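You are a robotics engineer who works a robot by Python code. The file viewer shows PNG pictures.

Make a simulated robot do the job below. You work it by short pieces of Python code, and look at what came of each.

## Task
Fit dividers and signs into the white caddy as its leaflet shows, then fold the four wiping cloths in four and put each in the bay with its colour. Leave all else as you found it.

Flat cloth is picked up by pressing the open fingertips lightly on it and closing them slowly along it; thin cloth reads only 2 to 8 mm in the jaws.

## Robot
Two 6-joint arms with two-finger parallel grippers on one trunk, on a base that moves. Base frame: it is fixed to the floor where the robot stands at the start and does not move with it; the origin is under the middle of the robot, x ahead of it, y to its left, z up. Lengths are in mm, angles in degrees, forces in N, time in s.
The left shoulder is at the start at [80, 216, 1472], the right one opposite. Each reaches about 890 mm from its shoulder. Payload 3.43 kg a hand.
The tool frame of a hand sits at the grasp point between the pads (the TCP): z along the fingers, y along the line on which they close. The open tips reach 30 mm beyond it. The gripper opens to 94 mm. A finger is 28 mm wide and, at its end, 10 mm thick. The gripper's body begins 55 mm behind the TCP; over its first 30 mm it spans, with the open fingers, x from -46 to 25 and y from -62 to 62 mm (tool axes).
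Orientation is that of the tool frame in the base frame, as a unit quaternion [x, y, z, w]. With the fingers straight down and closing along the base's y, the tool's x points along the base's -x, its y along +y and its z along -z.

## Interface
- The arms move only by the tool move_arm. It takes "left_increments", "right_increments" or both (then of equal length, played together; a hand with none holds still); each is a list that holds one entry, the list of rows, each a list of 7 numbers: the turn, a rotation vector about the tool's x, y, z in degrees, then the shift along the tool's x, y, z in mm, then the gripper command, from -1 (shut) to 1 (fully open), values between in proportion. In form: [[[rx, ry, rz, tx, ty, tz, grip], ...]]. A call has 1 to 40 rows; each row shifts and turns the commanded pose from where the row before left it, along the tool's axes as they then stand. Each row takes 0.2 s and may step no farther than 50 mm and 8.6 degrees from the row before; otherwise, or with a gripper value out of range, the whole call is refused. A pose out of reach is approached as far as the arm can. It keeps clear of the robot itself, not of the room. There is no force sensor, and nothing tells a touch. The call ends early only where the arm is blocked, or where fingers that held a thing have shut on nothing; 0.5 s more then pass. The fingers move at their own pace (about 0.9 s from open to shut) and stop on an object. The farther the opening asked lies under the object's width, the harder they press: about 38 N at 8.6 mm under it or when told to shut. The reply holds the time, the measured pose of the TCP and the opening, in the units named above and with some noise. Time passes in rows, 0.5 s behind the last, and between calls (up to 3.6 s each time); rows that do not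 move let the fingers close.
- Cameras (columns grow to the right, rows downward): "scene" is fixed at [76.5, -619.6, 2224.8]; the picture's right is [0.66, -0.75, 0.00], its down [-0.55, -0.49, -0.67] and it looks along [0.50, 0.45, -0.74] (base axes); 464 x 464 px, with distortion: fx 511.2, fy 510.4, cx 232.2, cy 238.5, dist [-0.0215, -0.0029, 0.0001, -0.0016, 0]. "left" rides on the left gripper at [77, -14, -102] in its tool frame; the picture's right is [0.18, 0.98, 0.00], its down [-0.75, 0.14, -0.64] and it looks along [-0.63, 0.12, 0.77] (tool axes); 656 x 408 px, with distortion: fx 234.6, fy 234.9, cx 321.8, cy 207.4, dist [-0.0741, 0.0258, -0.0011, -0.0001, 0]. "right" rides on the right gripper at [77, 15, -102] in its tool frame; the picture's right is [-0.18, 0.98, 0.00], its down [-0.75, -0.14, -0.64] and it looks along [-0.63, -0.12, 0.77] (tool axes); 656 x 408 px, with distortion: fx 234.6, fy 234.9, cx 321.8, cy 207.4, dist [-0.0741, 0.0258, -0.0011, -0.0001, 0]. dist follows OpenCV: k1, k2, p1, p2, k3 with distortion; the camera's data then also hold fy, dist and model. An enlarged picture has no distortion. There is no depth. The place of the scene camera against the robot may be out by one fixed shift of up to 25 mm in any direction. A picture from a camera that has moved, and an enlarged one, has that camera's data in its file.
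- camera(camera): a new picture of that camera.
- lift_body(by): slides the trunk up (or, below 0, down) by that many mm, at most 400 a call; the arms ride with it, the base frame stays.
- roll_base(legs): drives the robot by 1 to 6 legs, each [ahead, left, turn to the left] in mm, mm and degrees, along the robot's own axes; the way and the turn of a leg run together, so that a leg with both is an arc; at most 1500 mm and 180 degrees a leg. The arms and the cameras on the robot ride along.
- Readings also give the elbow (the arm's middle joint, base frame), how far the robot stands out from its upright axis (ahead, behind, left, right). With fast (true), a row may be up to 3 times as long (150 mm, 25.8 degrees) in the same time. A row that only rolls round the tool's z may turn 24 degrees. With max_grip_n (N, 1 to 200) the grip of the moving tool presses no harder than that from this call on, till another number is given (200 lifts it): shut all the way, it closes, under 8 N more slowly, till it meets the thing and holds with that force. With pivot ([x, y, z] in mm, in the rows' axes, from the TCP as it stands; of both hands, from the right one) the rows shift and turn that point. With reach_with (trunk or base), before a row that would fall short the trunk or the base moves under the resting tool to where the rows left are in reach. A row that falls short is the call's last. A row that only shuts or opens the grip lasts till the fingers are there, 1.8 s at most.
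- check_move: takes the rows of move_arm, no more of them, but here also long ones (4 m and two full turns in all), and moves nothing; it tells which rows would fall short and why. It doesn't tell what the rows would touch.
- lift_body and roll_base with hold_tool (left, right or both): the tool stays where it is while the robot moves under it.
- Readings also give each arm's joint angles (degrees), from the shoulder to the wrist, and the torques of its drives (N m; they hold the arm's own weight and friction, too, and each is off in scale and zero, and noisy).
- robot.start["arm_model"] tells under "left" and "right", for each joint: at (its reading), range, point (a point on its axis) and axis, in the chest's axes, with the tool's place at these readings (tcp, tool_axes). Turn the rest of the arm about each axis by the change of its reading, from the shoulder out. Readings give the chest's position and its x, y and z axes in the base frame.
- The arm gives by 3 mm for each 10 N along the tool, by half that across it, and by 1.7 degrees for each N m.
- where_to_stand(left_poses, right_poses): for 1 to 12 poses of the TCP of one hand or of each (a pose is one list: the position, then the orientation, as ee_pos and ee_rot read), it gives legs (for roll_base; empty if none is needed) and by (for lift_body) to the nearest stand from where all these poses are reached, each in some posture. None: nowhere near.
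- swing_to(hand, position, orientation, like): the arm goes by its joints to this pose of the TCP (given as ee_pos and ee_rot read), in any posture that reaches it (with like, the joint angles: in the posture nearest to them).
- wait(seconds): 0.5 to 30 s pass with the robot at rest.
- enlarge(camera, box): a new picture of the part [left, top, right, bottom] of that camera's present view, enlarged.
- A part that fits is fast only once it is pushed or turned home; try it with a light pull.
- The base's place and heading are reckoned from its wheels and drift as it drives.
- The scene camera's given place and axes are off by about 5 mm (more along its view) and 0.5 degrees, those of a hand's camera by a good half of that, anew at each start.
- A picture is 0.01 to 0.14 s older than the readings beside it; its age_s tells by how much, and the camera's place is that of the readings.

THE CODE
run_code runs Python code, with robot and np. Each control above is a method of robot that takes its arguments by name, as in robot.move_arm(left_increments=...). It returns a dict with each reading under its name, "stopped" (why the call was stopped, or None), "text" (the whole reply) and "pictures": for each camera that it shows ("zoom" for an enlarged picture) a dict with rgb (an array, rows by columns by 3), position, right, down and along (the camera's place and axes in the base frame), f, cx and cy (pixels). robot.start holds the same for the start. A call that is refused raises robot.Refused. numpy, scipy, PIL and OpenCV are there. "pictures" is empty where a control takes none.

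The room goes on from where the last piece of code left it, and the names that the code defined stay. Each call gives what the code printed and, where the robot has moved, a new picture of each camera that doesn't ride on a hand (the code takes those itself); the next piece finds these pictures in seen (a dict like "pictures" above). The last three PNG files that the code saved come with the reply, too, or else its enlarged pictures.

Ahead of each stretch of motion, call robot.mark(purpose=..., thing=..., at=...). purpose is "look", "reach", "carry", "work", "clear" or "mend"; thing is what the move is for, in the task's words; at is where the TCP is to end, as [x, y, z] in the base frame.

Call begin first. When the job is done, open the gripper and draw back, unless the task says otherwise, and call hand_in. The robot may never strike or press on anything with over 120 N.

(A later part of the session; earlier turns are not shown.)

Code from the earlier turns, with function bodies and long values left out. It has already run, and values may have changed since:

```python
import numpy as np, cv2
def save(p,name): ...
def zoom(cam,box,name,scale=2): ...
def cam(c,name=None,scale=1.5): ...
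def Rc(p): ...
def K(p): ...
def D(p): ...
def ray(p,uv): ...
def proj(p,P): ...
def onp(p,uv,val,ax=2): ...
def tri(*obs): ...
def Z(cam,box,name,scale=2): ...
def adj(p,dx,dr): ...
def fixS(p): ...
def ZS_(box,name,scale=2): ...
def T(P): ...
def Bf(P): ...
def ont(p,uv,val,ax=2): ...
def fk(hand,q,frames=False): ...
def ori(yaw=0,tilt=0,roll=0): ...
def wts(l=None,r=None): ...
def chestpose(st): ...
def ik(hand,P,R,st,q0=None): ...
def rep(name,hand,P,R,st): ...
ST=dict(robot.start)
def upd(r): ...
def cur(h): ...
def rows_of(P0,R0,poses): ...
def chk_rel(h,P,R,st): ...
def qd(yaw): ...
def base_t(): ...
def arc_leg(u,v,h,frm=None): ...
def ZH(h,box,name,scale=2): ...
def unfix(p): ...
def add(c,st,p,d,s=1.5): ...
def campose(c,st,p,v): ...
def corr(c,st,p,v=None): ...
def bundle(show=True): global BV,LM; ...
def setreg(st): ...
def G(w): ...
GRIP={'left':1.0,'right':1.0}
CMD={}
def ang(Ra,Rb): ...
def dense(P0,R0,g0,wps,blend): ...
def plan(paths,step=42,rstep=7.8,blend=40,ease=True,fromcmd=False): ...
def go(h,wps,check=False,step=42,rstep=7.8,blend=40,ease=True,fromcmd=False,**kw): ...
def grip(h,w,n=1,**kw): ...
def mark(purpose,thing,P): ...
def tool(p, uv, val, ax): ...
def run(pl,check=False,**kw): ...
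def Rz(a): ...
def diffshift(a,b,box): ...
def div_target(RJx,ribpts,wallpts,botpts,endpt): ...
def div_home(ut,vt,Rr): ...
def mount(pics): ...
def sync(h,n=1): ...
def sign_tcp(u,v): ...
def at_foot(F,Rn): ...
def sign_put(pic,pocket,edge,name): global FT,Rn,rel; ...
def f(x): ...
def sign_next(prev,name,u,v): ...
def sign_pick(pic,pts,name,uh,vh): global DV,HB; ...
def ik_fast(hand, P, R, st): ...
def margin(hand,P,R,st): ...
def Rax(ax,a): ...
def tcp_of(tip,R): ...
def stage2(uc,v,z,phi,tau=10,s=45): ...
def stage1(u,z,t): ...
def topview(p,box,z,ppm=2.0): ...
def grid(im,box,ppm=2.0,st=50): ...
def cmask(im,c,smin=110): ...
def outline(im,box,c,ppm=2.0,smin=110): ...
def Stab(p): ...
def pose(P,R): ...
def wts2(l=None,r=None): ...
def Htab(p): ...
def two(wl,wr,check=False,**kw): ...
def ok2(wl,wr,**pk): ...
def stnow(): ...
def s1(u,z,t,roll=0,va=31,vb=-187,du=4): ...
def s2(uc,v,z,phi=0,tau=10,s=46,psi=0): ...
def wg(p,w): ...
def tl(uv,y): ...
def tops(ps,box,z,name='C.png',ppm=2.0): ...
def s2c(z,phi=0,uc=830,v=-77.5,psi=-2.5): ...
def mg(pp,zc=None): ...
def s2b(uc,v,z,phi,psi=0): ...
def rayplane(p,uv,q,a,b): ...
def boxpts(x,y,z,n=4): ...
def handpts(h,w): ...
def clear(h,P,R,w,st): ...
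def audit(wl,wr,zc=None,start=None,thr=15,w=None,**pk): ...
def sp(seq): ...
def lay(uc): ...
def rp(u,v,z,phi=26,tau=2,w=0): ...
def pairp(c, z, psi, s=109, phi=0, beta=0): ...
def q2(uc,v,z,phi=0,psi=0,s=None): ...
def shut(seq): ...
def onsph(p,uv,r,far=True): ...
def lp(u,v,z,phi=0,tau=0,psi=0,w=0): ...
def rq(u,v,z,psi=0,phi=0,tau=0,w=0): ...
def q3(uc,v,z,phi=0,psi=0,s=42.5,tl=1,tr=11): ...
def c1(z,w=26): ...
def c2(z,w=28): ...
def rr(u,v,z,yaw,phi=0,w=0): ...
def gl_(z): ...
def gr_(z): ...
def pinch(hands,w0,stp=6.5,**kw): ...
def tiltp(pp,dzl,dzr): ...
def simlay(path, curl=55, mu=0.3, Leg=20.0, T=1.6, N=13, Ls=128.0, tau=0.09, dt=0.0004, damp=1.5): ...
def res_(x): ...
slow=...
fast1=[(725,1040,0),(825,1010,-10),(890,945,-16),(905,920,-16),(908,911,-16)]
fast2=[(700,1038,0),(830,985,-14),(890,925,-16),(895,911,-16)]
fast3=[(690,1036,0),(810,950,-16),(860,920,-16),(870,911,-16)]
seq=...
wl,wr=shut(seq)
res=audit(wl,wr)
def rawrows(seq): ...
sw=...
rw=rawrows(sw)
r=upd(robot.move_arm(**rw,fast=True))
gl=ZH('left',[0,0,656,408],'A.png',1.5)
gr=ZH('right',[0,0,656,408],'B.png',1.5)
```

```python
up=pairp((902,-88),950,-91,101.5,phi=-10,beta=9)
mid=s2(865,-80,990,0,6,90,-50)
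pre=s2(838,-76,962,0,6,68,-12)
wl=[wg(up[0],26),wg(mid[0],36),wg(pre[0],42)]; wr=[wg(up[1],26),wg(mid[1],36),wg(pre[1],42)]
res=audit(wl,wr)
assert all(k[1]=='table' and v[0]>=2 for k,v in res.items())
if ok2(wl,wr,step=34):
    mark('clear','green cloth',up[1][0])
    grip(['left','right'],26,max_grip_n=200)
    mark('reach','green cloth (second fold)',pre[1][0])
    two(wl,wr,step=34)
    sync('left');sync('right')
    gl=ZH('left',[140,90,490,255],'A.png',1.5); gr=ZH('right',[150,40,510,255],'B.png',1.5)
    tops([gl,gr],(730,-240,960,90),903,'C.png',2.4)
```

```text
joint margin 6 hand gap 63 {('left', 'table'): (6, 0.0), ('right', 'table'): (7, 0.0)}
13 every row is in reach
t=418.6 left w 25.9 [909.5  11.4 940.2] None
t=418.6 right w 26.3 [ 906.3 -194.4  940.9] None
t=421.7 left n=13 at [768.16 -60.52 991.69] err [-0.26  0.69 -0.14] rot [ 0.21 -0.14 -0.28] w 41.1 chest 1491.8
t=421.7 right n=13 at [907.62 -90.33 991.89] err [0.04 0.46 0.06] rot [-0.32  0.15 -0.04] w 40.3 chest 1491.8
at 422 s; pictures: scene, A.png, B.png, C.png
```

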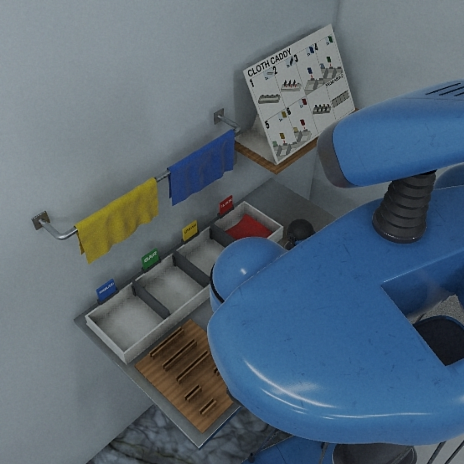

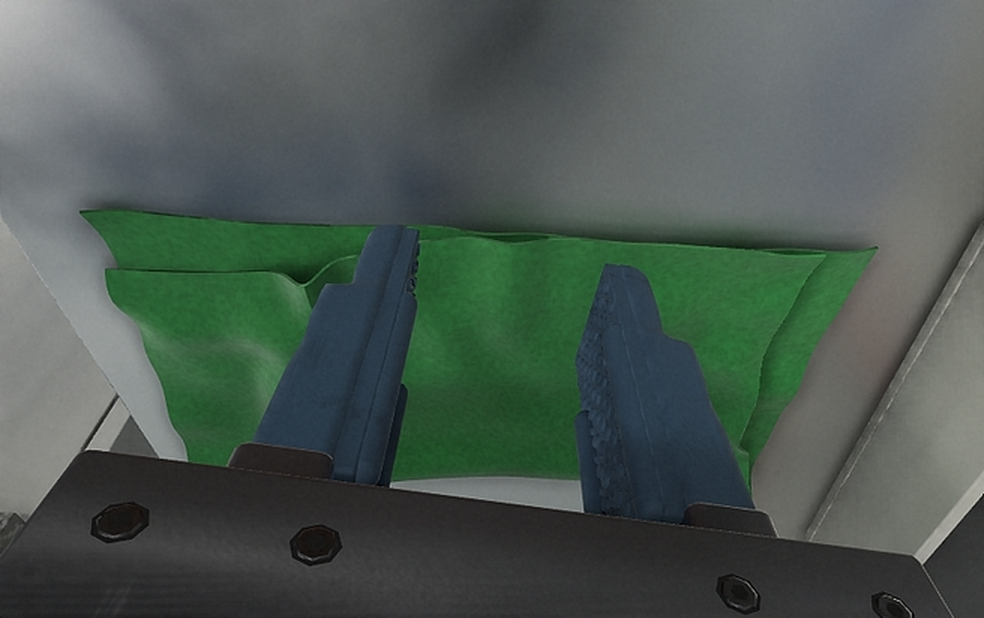

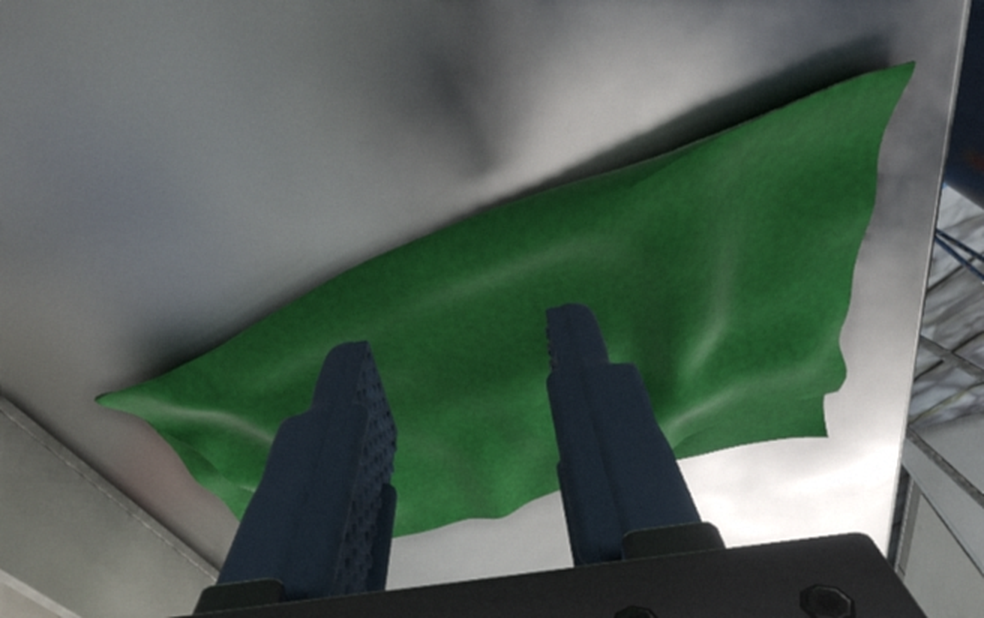

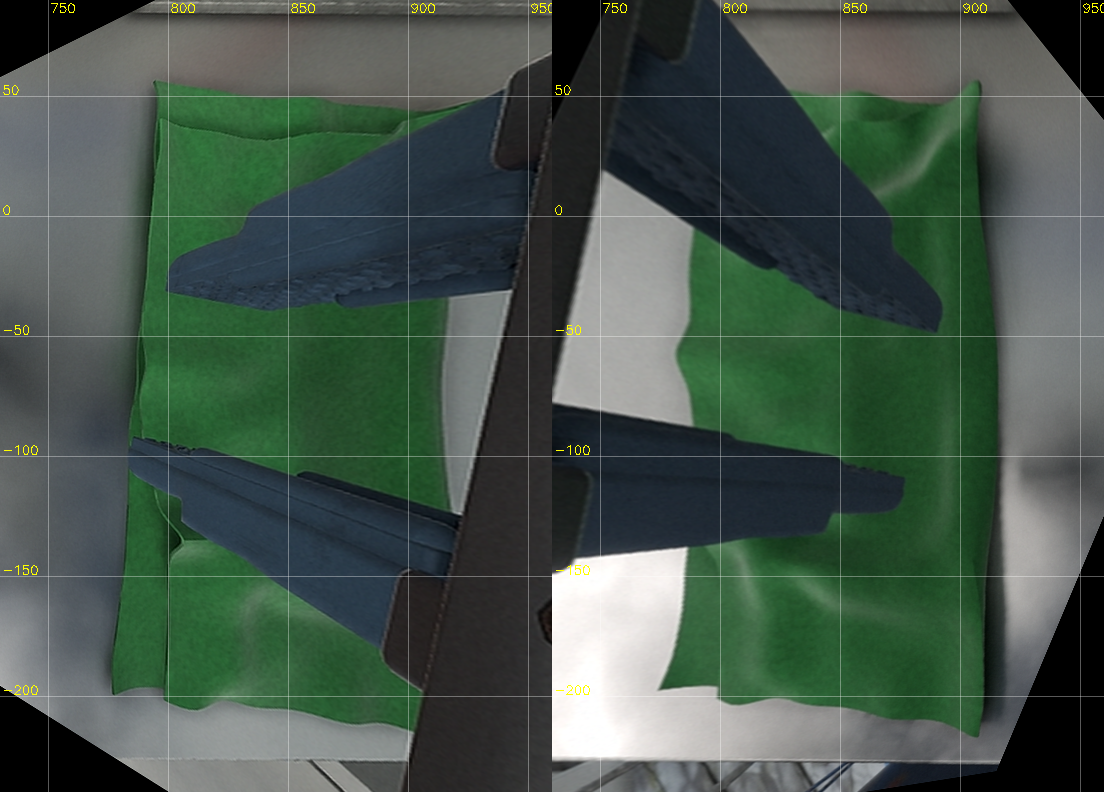

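```python
def pinch(hands,w0,stp=8,**kw):
    ws=list(np.arange(w0-stp,13,-stp))+[0]
    rows=[[0,0,0,0,0,0.02*(-1)**i,G(w)] for i,w in enumerate(ws)]
    t0=ST['clock']; r=upd(robot.move_arm(**{h+'_increments':[rows] for h in hands},**kw))
    for h in hands: GRIP[h]=-1.0; print(f"t={ST['clock']} ({ST['clock']-t0:.1f})",h,'w',ST[h+'_width'],cur(h)[0],r['stopped'])
    return r
cc=(850,-78)
def q4(uc,v,z,phi=0,psi=0): return q3(uc,v,z,phi,psi,44,1,9)
seq=[q4(*cc,940,0,-3),q4(*cc,911,0,-3)]; e=q4(*cc,900,0,-3)
wl,wr=sp([(wg(a,38),wg(b,38)) for a,b in seq])
res=audit(wl,wr)
mark('reach','green cloth (second fold)',e[1][0])
two(wl,wr,step=28,blend=20)
two([wg(e[0],38)],[wg(e[1],38)],step=5.5,fromcmd=True)
sync('left');sync('right'); print(cur('left')[0],cur('right')[0])
z1=ZH('left',[200,80,450,240],'A.png',1.5); z2=ZH('right',[200,80,450,240],'B.png',1.5)
```

```text
joint margin 7 hand gap 14 {('left', 'table'): (11, 2.0), ('right', 'table'): (11, 2.0)}
t=423.0 left n=4 at [804.63 -76.13 941.29] err [-0.91 -0.46  0.3 ] rot [-0.06 -0.03  0.17] w 38.1 chest 1491.8
t=423.0 right n=4 at [898.81 -80.88 942.59] err [ 0.18 -0.33  0.02] rot [-0.02 -0.27 -0.08] w 37.4 chest 1491.8
t=424.0 left n=4 at [805.12 -75.9  932.69] err [-0.42 -0.23  2.7 ] rot [ 0.05 -0.03  0.05] w 38.1 chest 1492.0
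t=424.0 right n=4 at [899.09 -80.57 933.59] err [ 0.47 -0.02  2.02] rot [ 0.21 -0.39 -0.1 ] w 37.4 chest 1492.0
[805.3 -75.8 932.6] [898.3 -80.5 933.7]
at 424 s; pictures: scene, A.png, B.png
```

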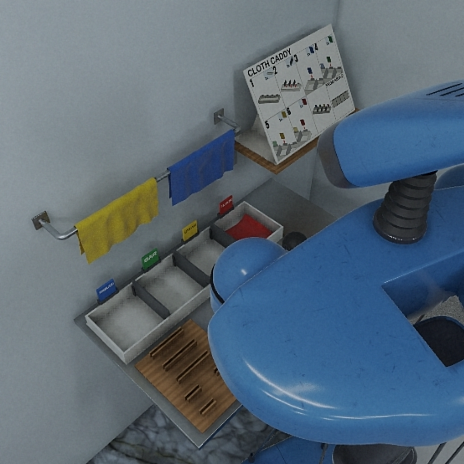

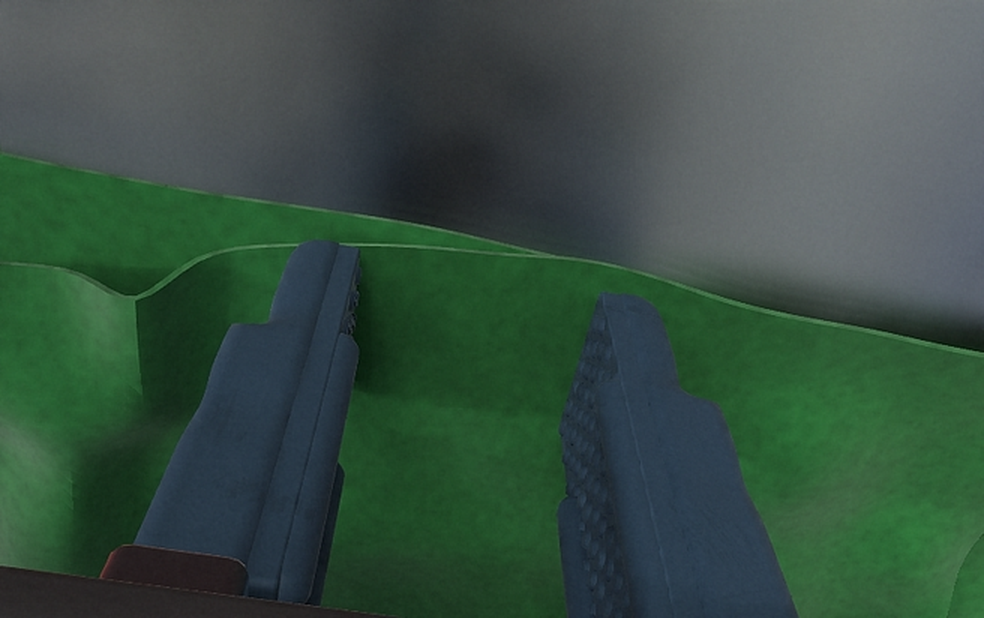

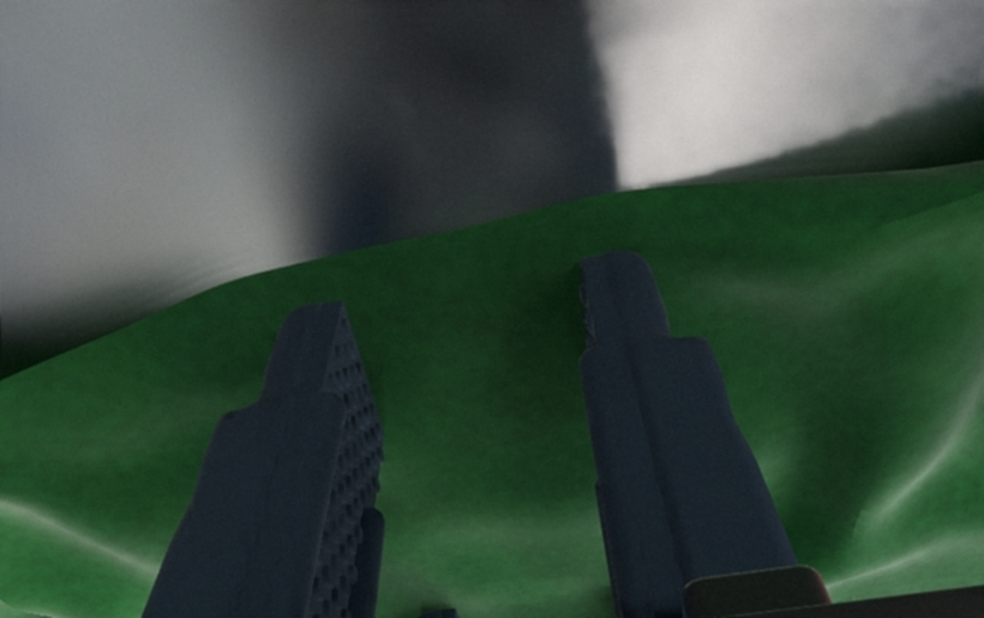

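```python
mark('work','green cloth (second fold)',e[1][0])
pinch(['left','right'],38,max_grip_n=200)
z1=ZH('left',[250,110,400,200],'A.png',1.5); z2=ZH('right',[250,110,400,200],'B.png',1.5)
gl=ZH('left',[0,0,656,408],None,1.5); gr=ZH('right',[0,0,656,408],None,1.5)
tops([gl,gr],(730,-240,960,90),903,'C.png',2.4)
```

```text
t=426.8 (2.8) left w 2.2 [805.6 -75.7 932.8] None
t=426.8 (2.8) right w 1.9 [899.1 -80.4 933.6] None
at 427 s; pictures: scene, A.png, B.png, C.png
```

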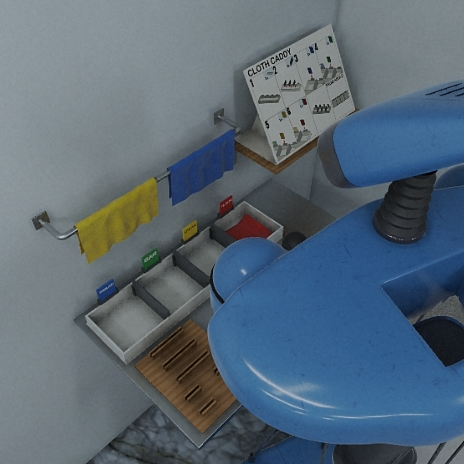

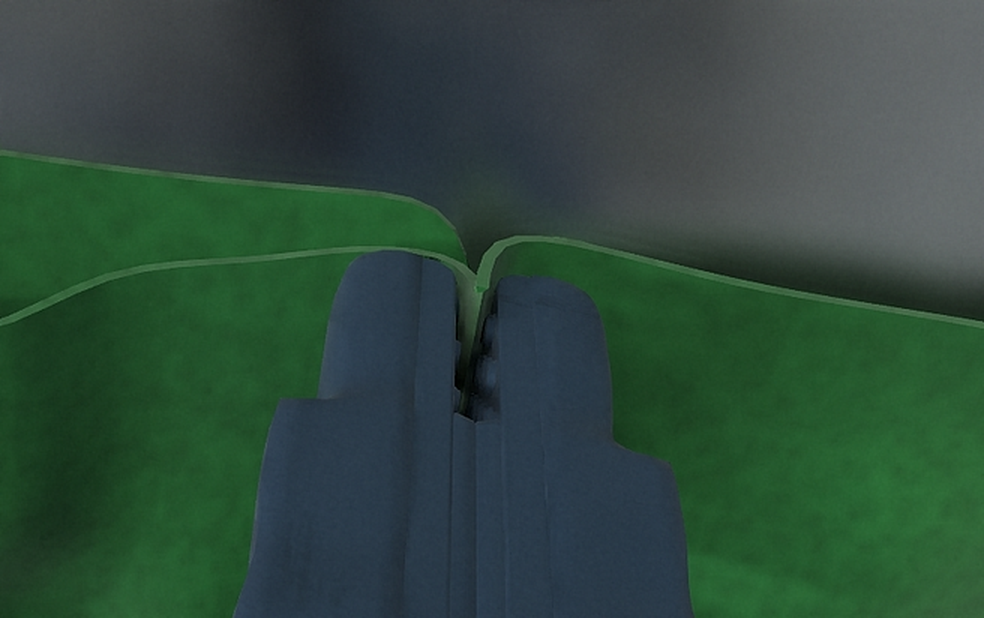

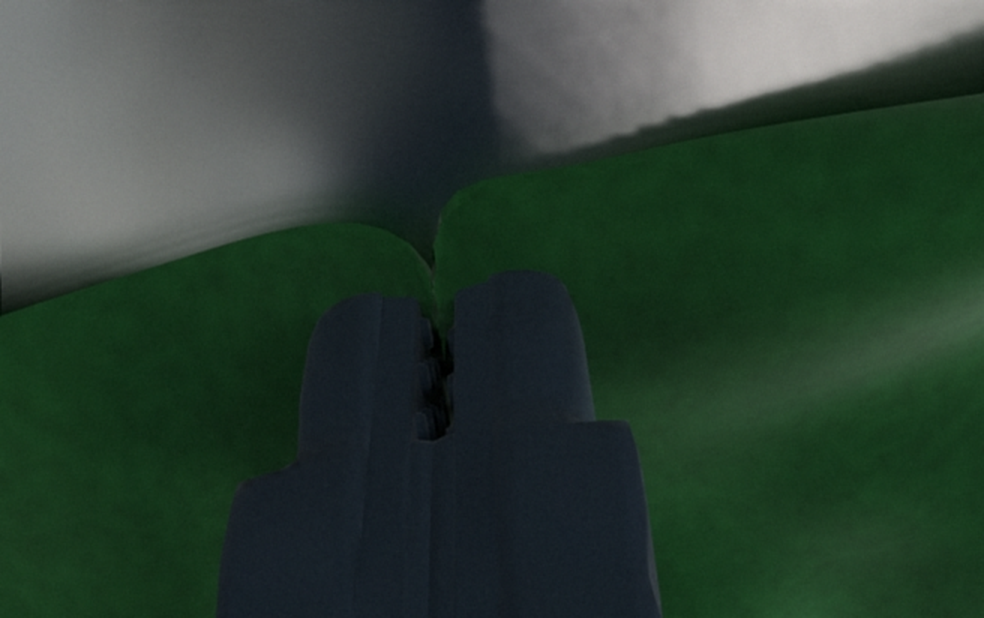

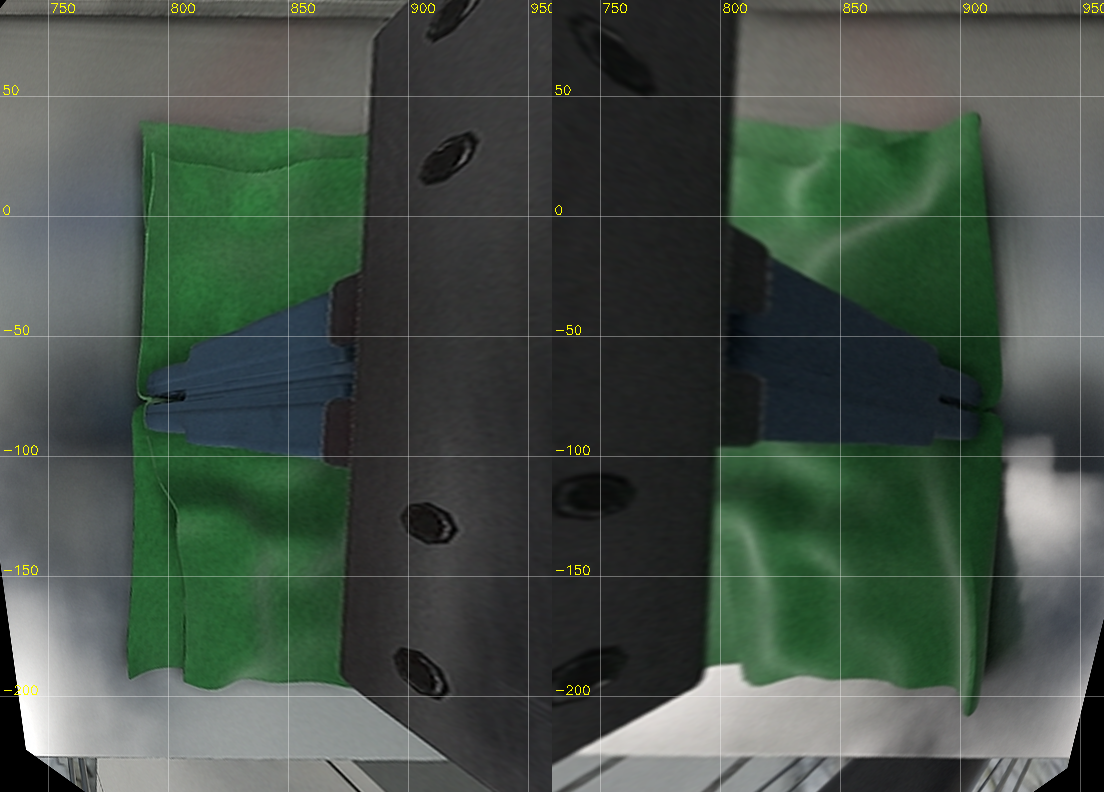

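```python
wl,wr=shut([q4(850,-78,950,3,-3)])
two(wl,wr,step=16)
z1=ZH('left',[250,110,400,200],'A.png',1.5); z2=ZH('left',[180,60,470,230],'B.png',1.5); z3=ZH('right',[200,60,450,220],'C.png',1.5)
```

```text
t=428.1 left n=4 at [805.37 -76.79 977.29] err [-0.09  0.45 -2.66] rot [-0.54  0.35  0.08] w 2.2 chest 1491.8
t=428.1 right n=4 at [898.9  -82.58 979.29] err [ 0.36 -0.38 -2.24] rot [-0.37  0.01 -0.06] w 1.9 chest 1491.8
at 428 s; pictures: scene, A.png, B.png, C.png
```

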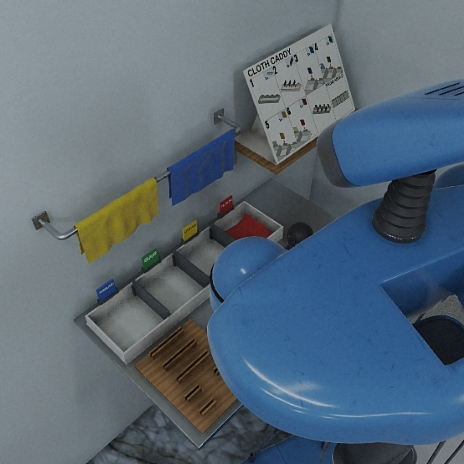

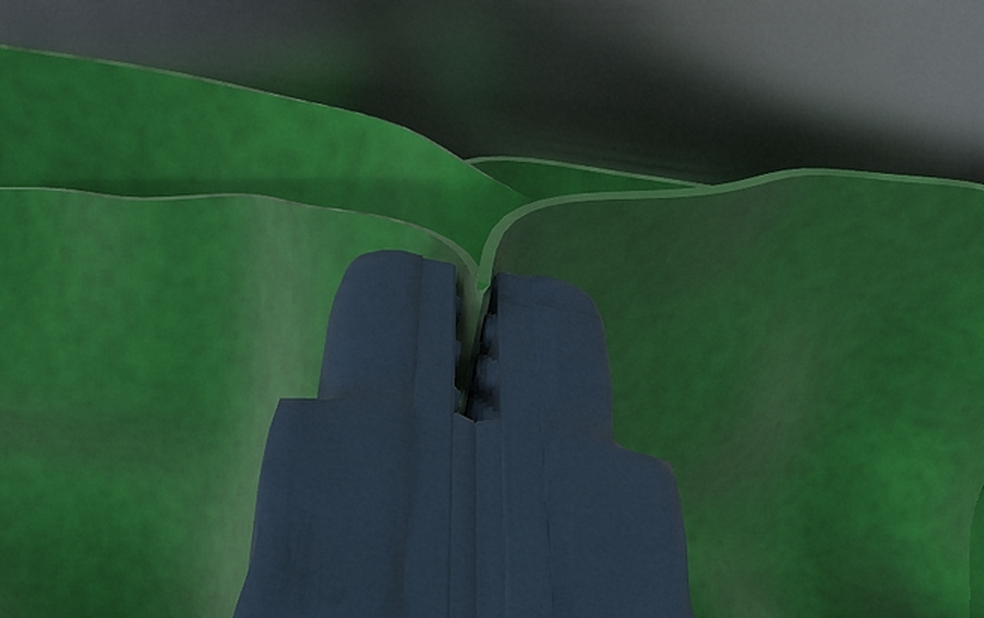

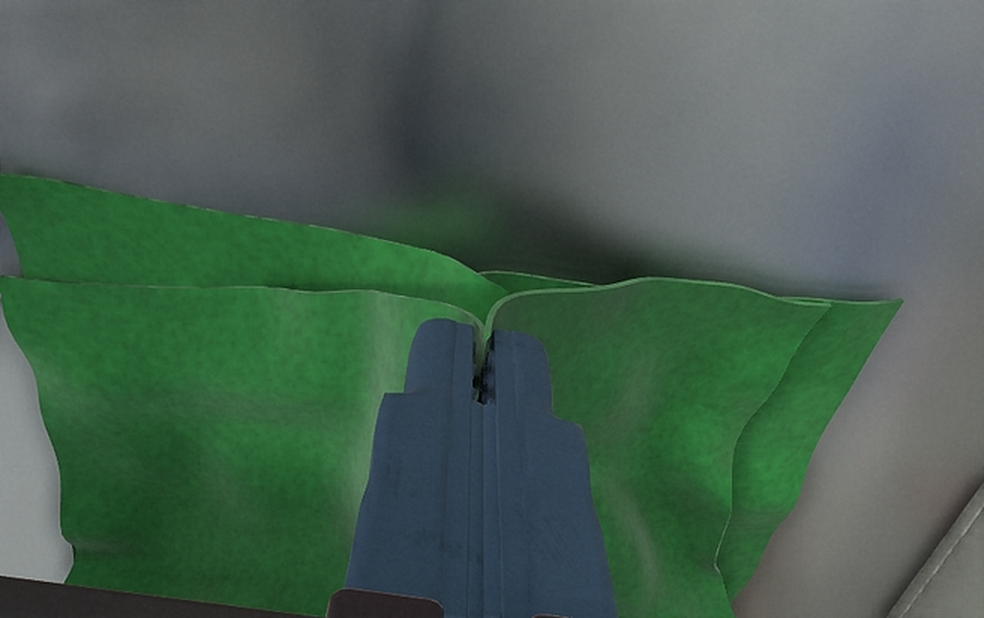

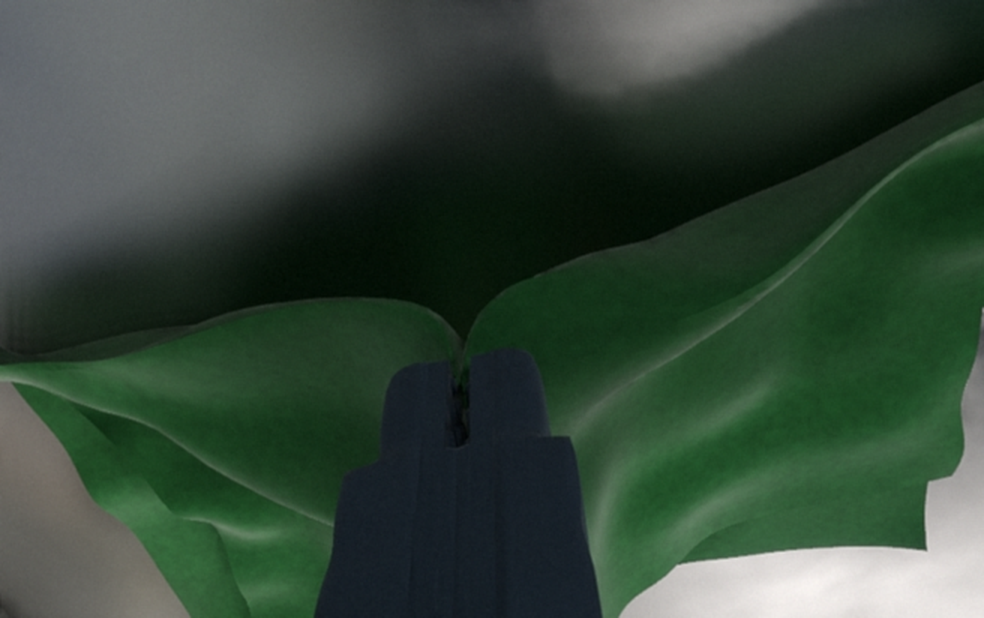

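```python
Rhold=q4(850,-78,922,1,-3)[1]
wl=[lp(815,-76,942,2,8,-3),lp(824,-76.5,916,0,13,-3)]
wr=[(q4(850,-78,942,2,-3)[1]+(-1.,)),(Rhold+(-1.,))]
res=audit(wl,wr)
if ok2(wl,wr,step=14,rstep=5):
    mark('work','green cloth (set the top edge back)',wl[-1][0])
    two(wl,wr,step=14,rstep=5)
    z2=ZH('left',[180,60,470,230],'A.png',1.5)
    grip('left',36)
    go('left',[lp(805,-76,921,0,8,-3,38),lp(778,-75,925,0,0,-3,38)],step=20)
    sync('left')
    z1=ZH('left',[180,90,470,250],'B.png',1.5)
    tops([z1],(750,-150,870,0),902,'C.png',5)
```

```text
joint margin 12 hand gap 14 {('left', 'table'): (13, 2.0)}
5 every row is in reach
t=429.6 left n=5 at [817.86 -76.43 945.69] err [ 0.6  -0.29  0.46] rot [ 0.23  0.23 -0.08] w 2.2 chest 1491.8
t=429.6 right n=5 at [898.01 -80.93 953.89] err [-0.59  0.17  0.32] rot [0.17 0.   0.4 ] w 1.9 chest 1491.8
t=430.3 left w 36.3 [817.2 -77.  945.4] None
t=431.6 left n=4 at [777.8  -74.44 955.09] err [-0.2   0.56  0.09] rot [ 0.23 -0.34 -0.06] w 36.3 chest 1491.8
at 432 s; pictures: scene, A.png, B.png, C.png
```

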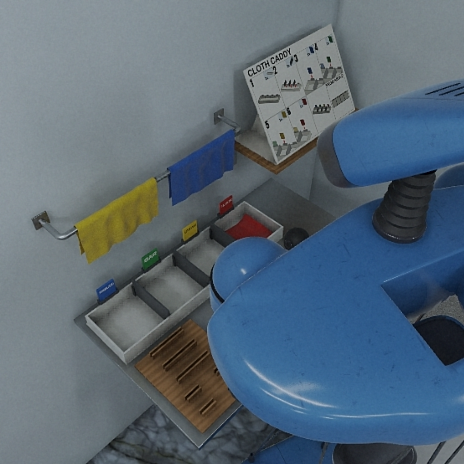

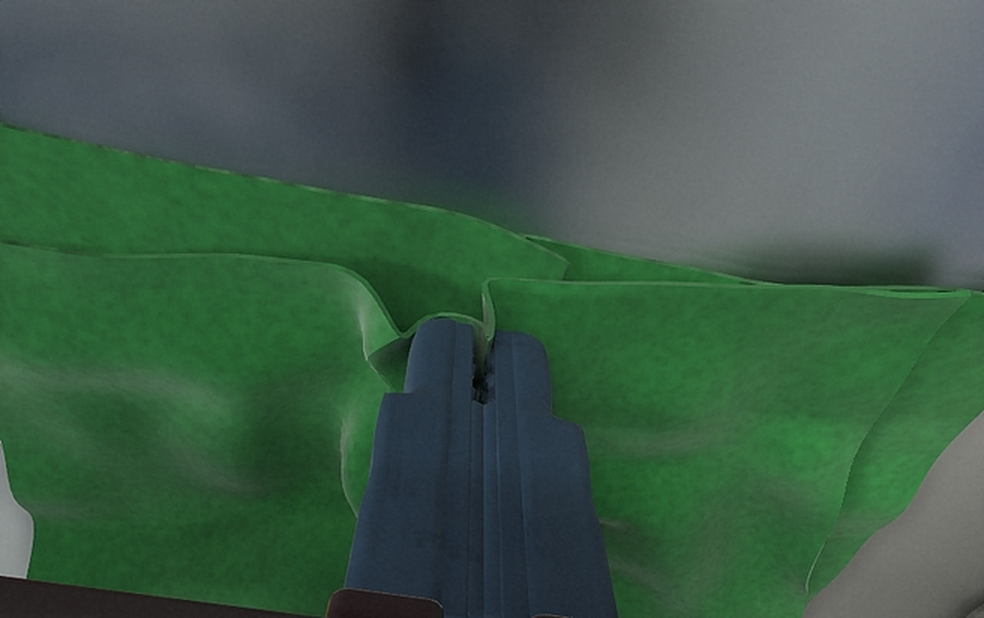

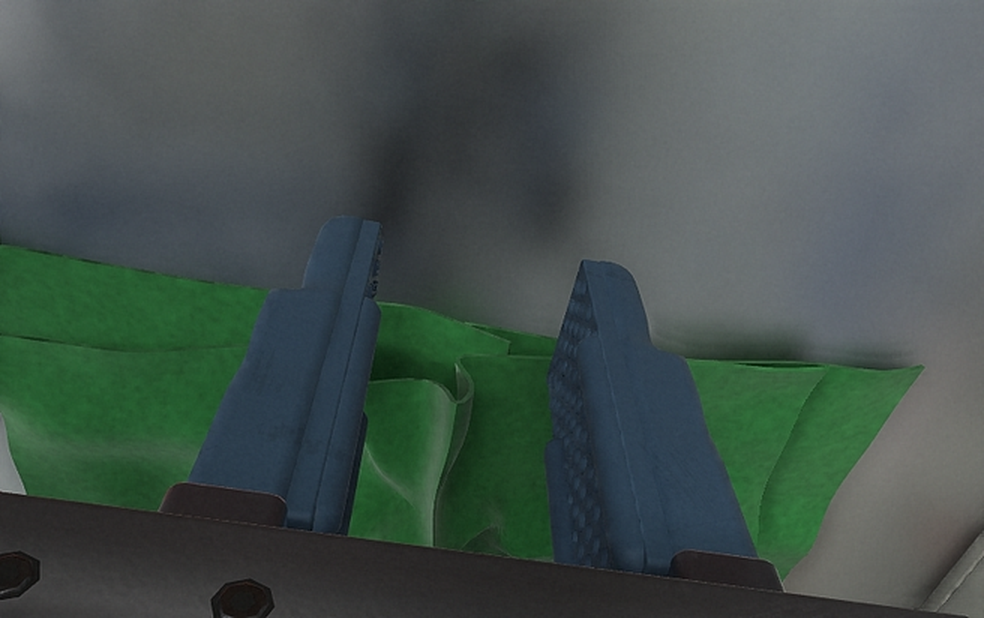

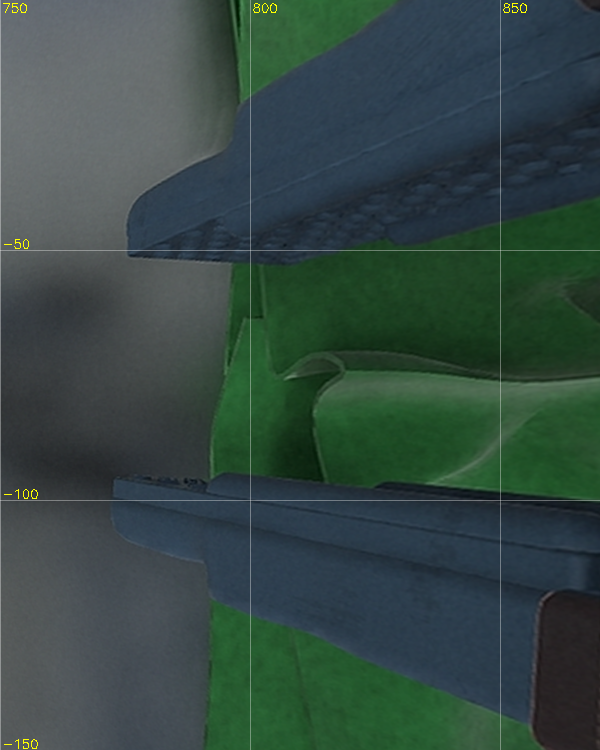

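```python
z1=ZH('left',[270,160,380,228],'A.png',1.5); z3=ZH('right',[180,60,470,240],'B.png',1.5)
L=Htab(z1); print(L['position'])
```

```text
[ 700.1  -84.4 1056.1]
at 432 s; pictures: A.png, B.png
```

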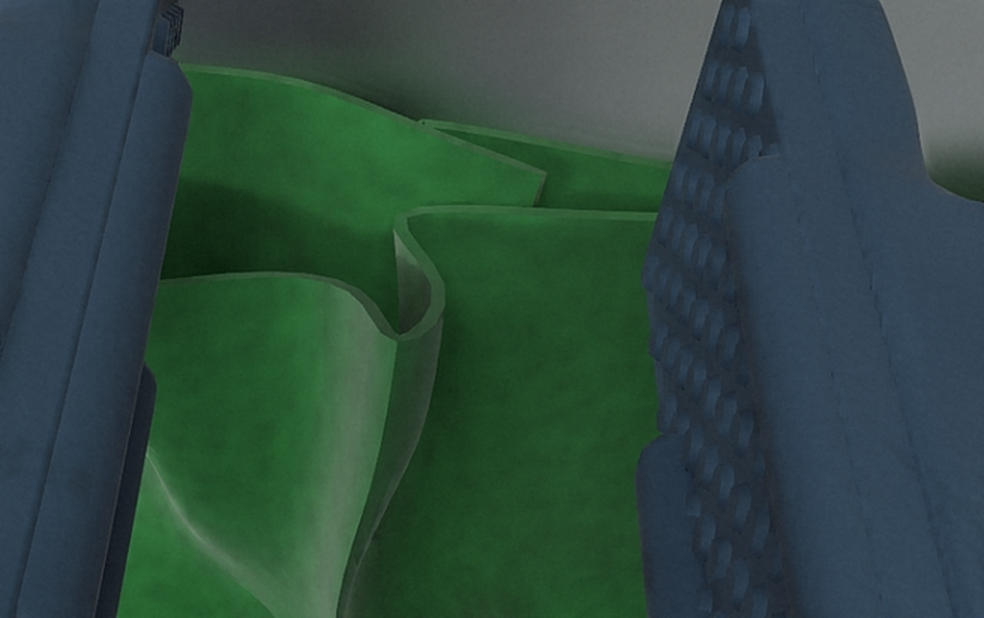

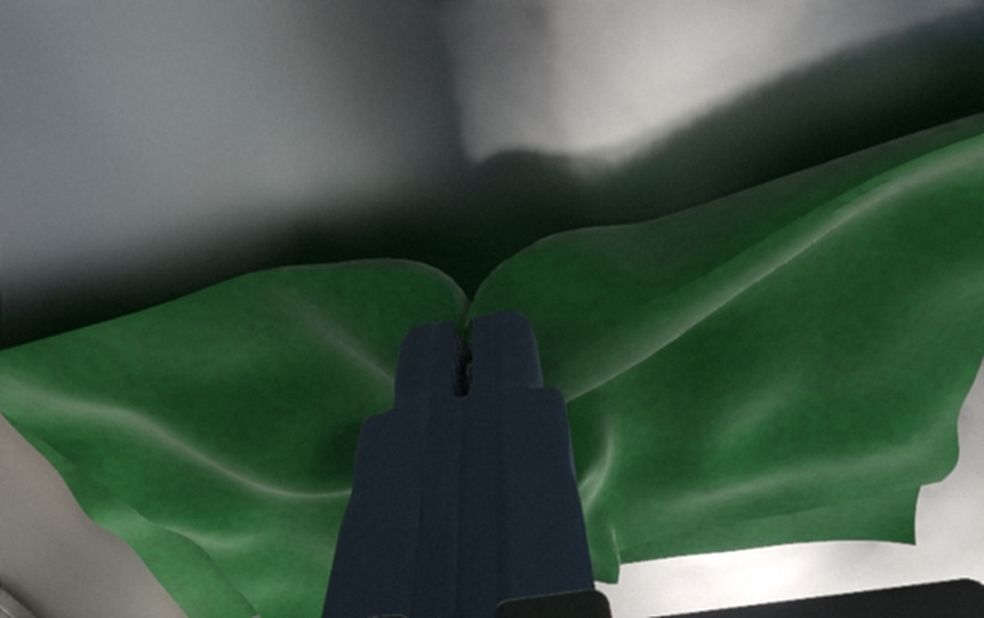

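```python
mark('reach','green cloth (lower layer)',lp(792,-76,899)[0])
go('left',[lp(781,-77,912,0,0,6,29),lp(783,-77,903.6,0,0,7,29),lp(791.5,-76,903.6,0,0,7,29)],step=8,blend=3)
z0=ZH('left',[250,110,400,200],'B.png',1.5)
go('left',[lp(791.5,-76,899,0,0,7,29)],step=6,fromcmd=True)
sync('left'); print(cur('left')[0])
z1=ZH('left',[230,110,420,230],'A.png',1.5)
```

```text
t=433.0 left n=5 at [791.53 -76.52 933.39] err [ 0.03 -0.52 -0.21] rot [-0.23 -0.02  0.14] w 29.2 chest 1491.8
t=433.5 left n=1 at [791.91 -76.1  931.59] err [ 0.41 -0.1   2.59] rot [-0.22 -0.13  0.14] w 29.2 chest 1492.0
[792.  -76.  931.5]
at 433 s; pictures: scene, B.png, A.png
```

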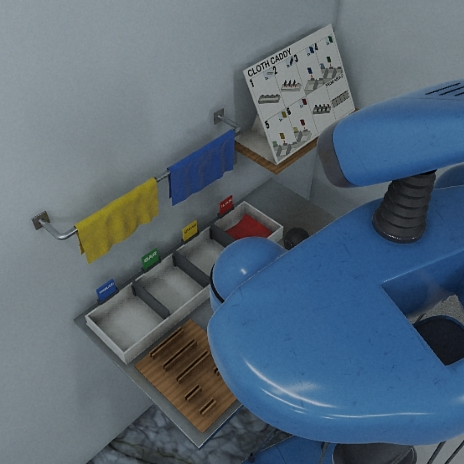

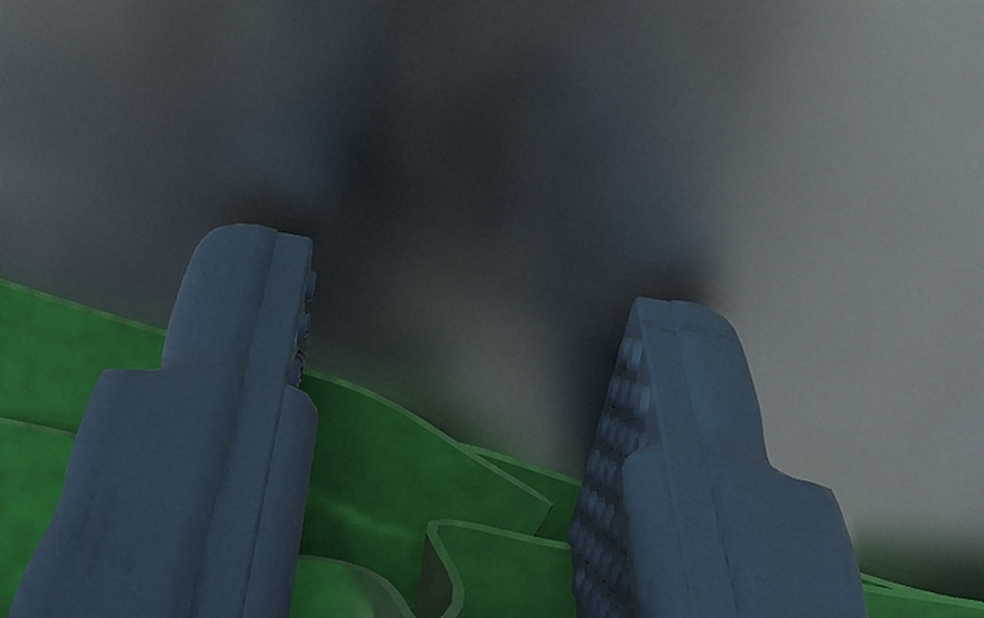

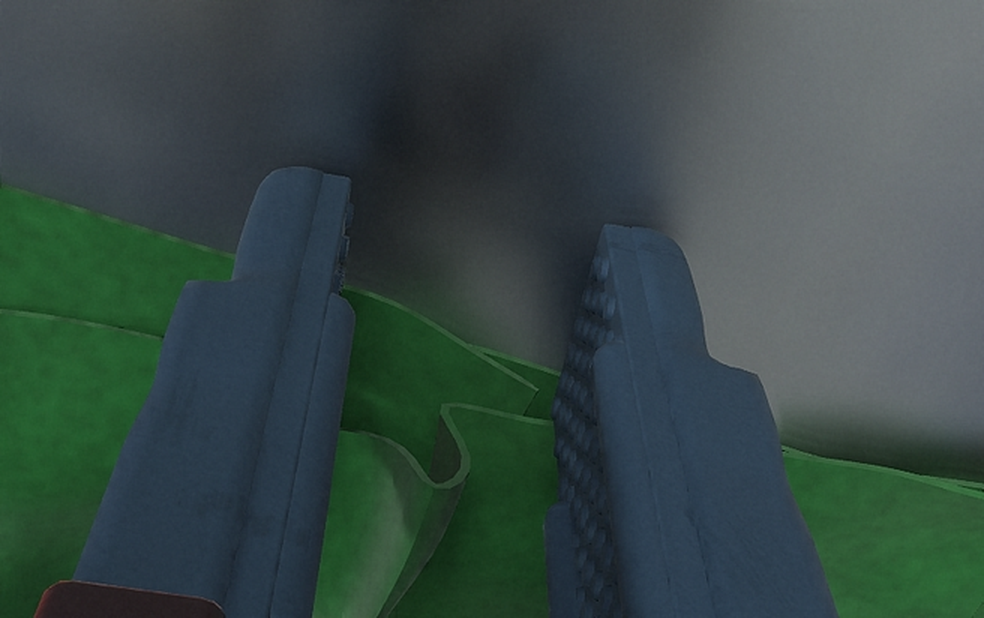

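```python
mark('work','green cloth (second fold)',lp(792,-76,899)[0])
pinch(['left'],29,stp=7)
z1=ZH('left',[230,110,420,230],'A.png',1.5); z2=ZH('left',[150,60,500,255],'B.png',1.5); z3=ZH('right',[180,60,470,250],'C.png',1.5)
```

```text
t=435.4 (1.9) left w 2.2 [792.  -76.3 931.5] None
at 435 s; pictures: scene, A.png, B.png, C.png
```

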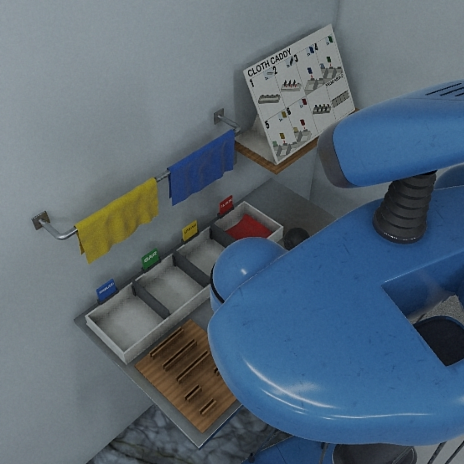

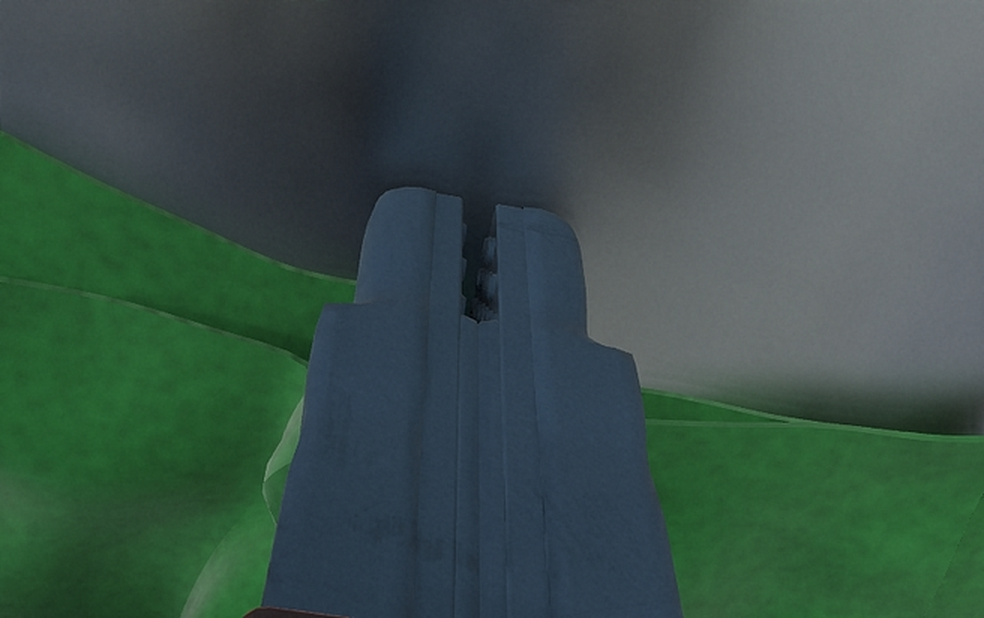

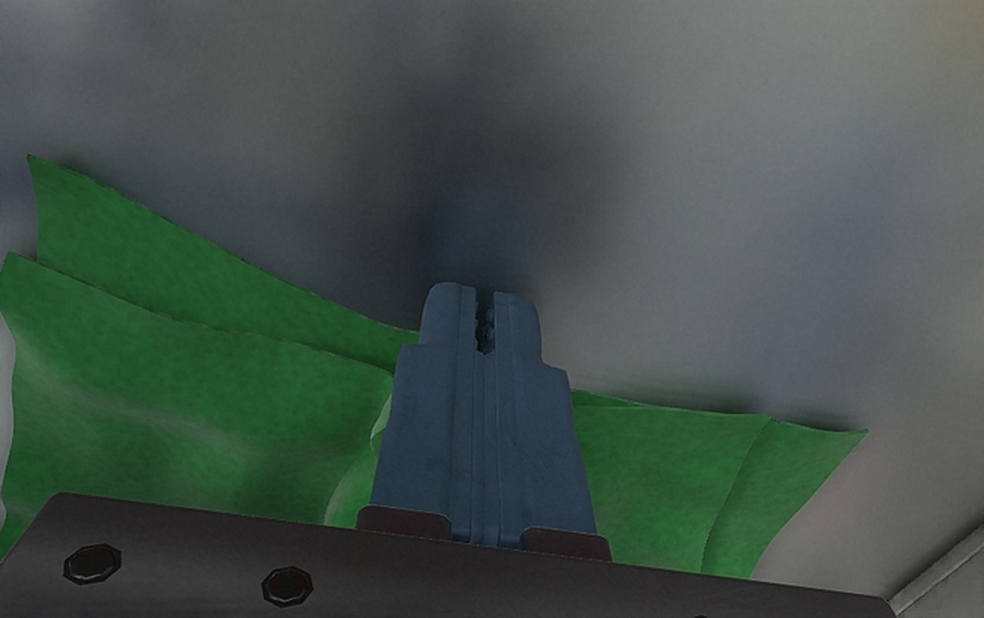

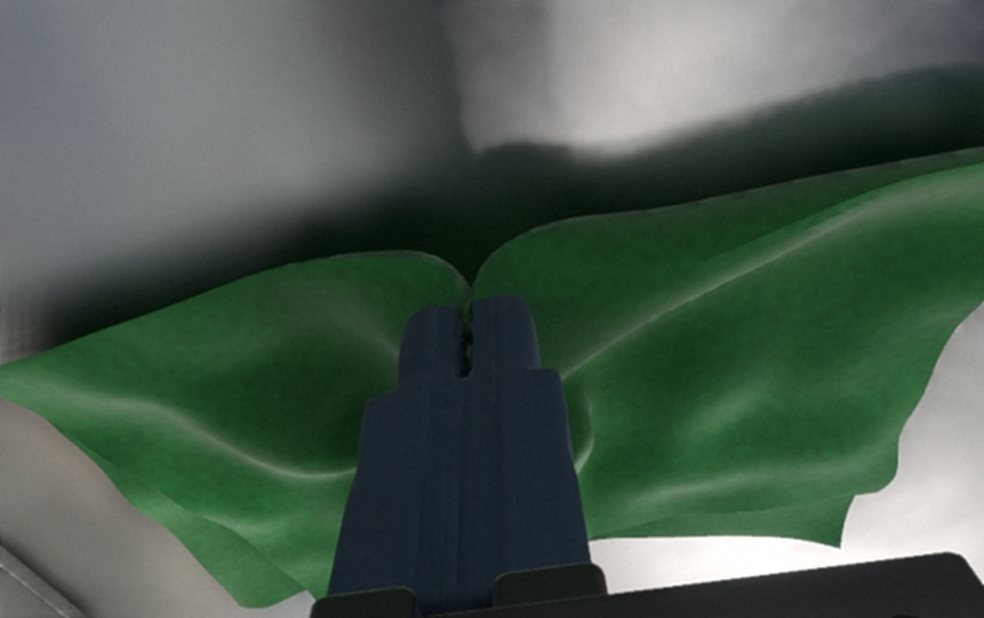

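```python
def q5(uc,v,z,phi=0,psi=0): return q3(uc,v,z,phi,psi,52,1,5)
wl,wr=shut([q5(843,-78,930,1,-2),q5(842,-76,985,8,-2.5)])
res=audit(wl,wr)
mark('carry','green cloth',wr[-1][0])
two(wl,wr,step=16)
z2=ZH('left',[150,60,500,255],'B.png',1.5); z3=ZH('right',[180,40,500,250],'C.png',1.5)
```

```text
joint margin 8 hand gap 22 {('left', 'table'): (1, 0.0)}
t=437.3 left n=7 at [ 789.78  -77.51 1012.99] err [ 0.44  0.37 -1.71] rot [-0.03  0.24 -0.03] w 2.2 chest 1491.8
t=437.3 right n=7 at [ 897.12  -82.97 1015.39] err [ 0.74 -0.3  -0.17] rot [ 0.02  0.36 -0.34] w 1.9 chest 1491.8
at 437 s; pictures: scene, B.png, C.png
```

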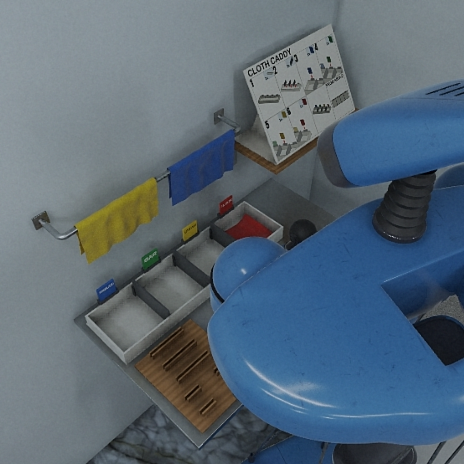

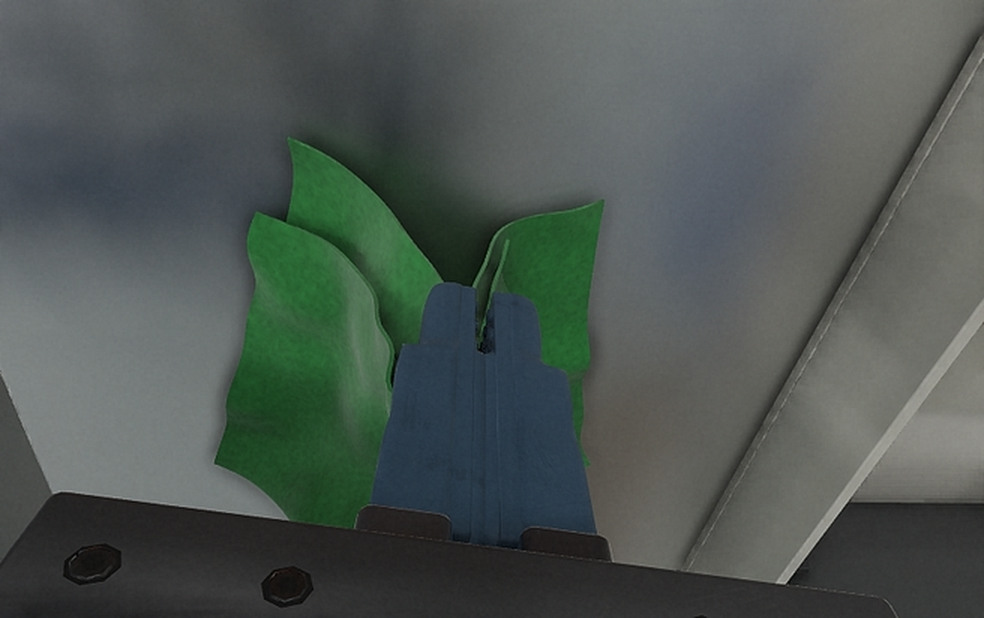

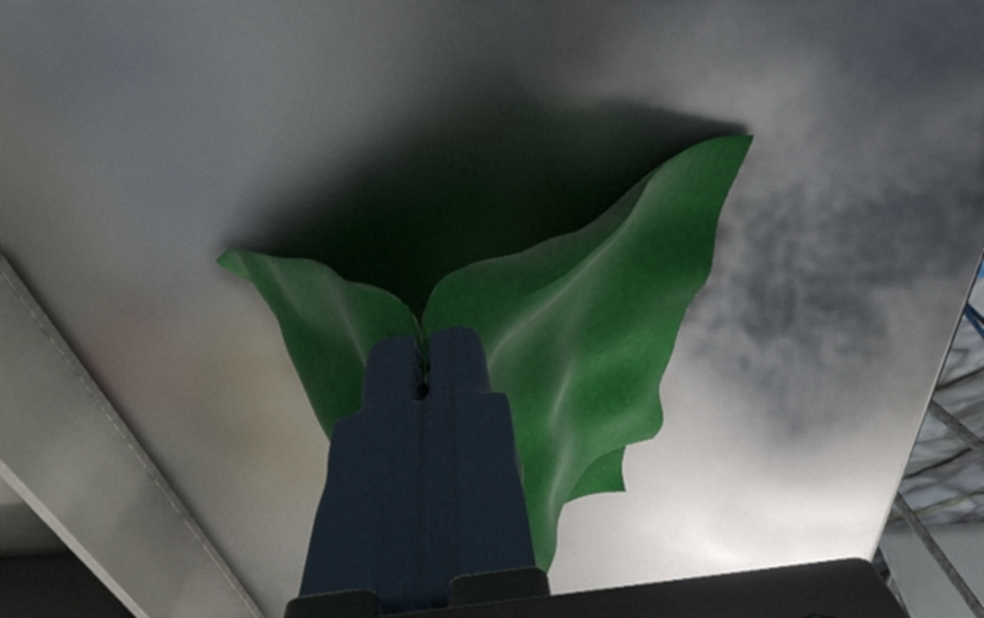

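```python
uc=667
seq=[q5(832,-68,1048,20,-2.5),q5(755,-20,1090,32,-1),q5(uc+3,30,1096,38)]
wl,wr=shut(seq)
res=audit(wl,wr)
assert not res
if ok2(wl,wr,step=24,rstep=6):
    mark('carry','green cloth',seq[-1][1][0])
    two(wl,wr,step=24,rstep=6)
    sync('left');sync('right')
    gl=ZH('left',[150,40,430,250],'A.png',1.5); gr=ZH('right',[230,30,510,250],'B.png',1.5); zs=ZS_([130,250,220,340],'C.png',2)
```

```text
joint margin 6 hand gap 22 {}
12 every row is in reach
t=440.2 left n=12 at [ 617.55   11.86 1119.99] err [0.07 0.33 0.36] rot [-0.13  0.28 -0.18] w 2.2 chest 1491.8
t=440.2 right n=12 at [ 723.44   11.02 1119.79] err [-1.18  0.02 -0.53] rot [ 0.13 -0.34  0.07] w 1.9 chest 1491.8
at 441 s; pictures: scene, A.png, B.png, C.png
```

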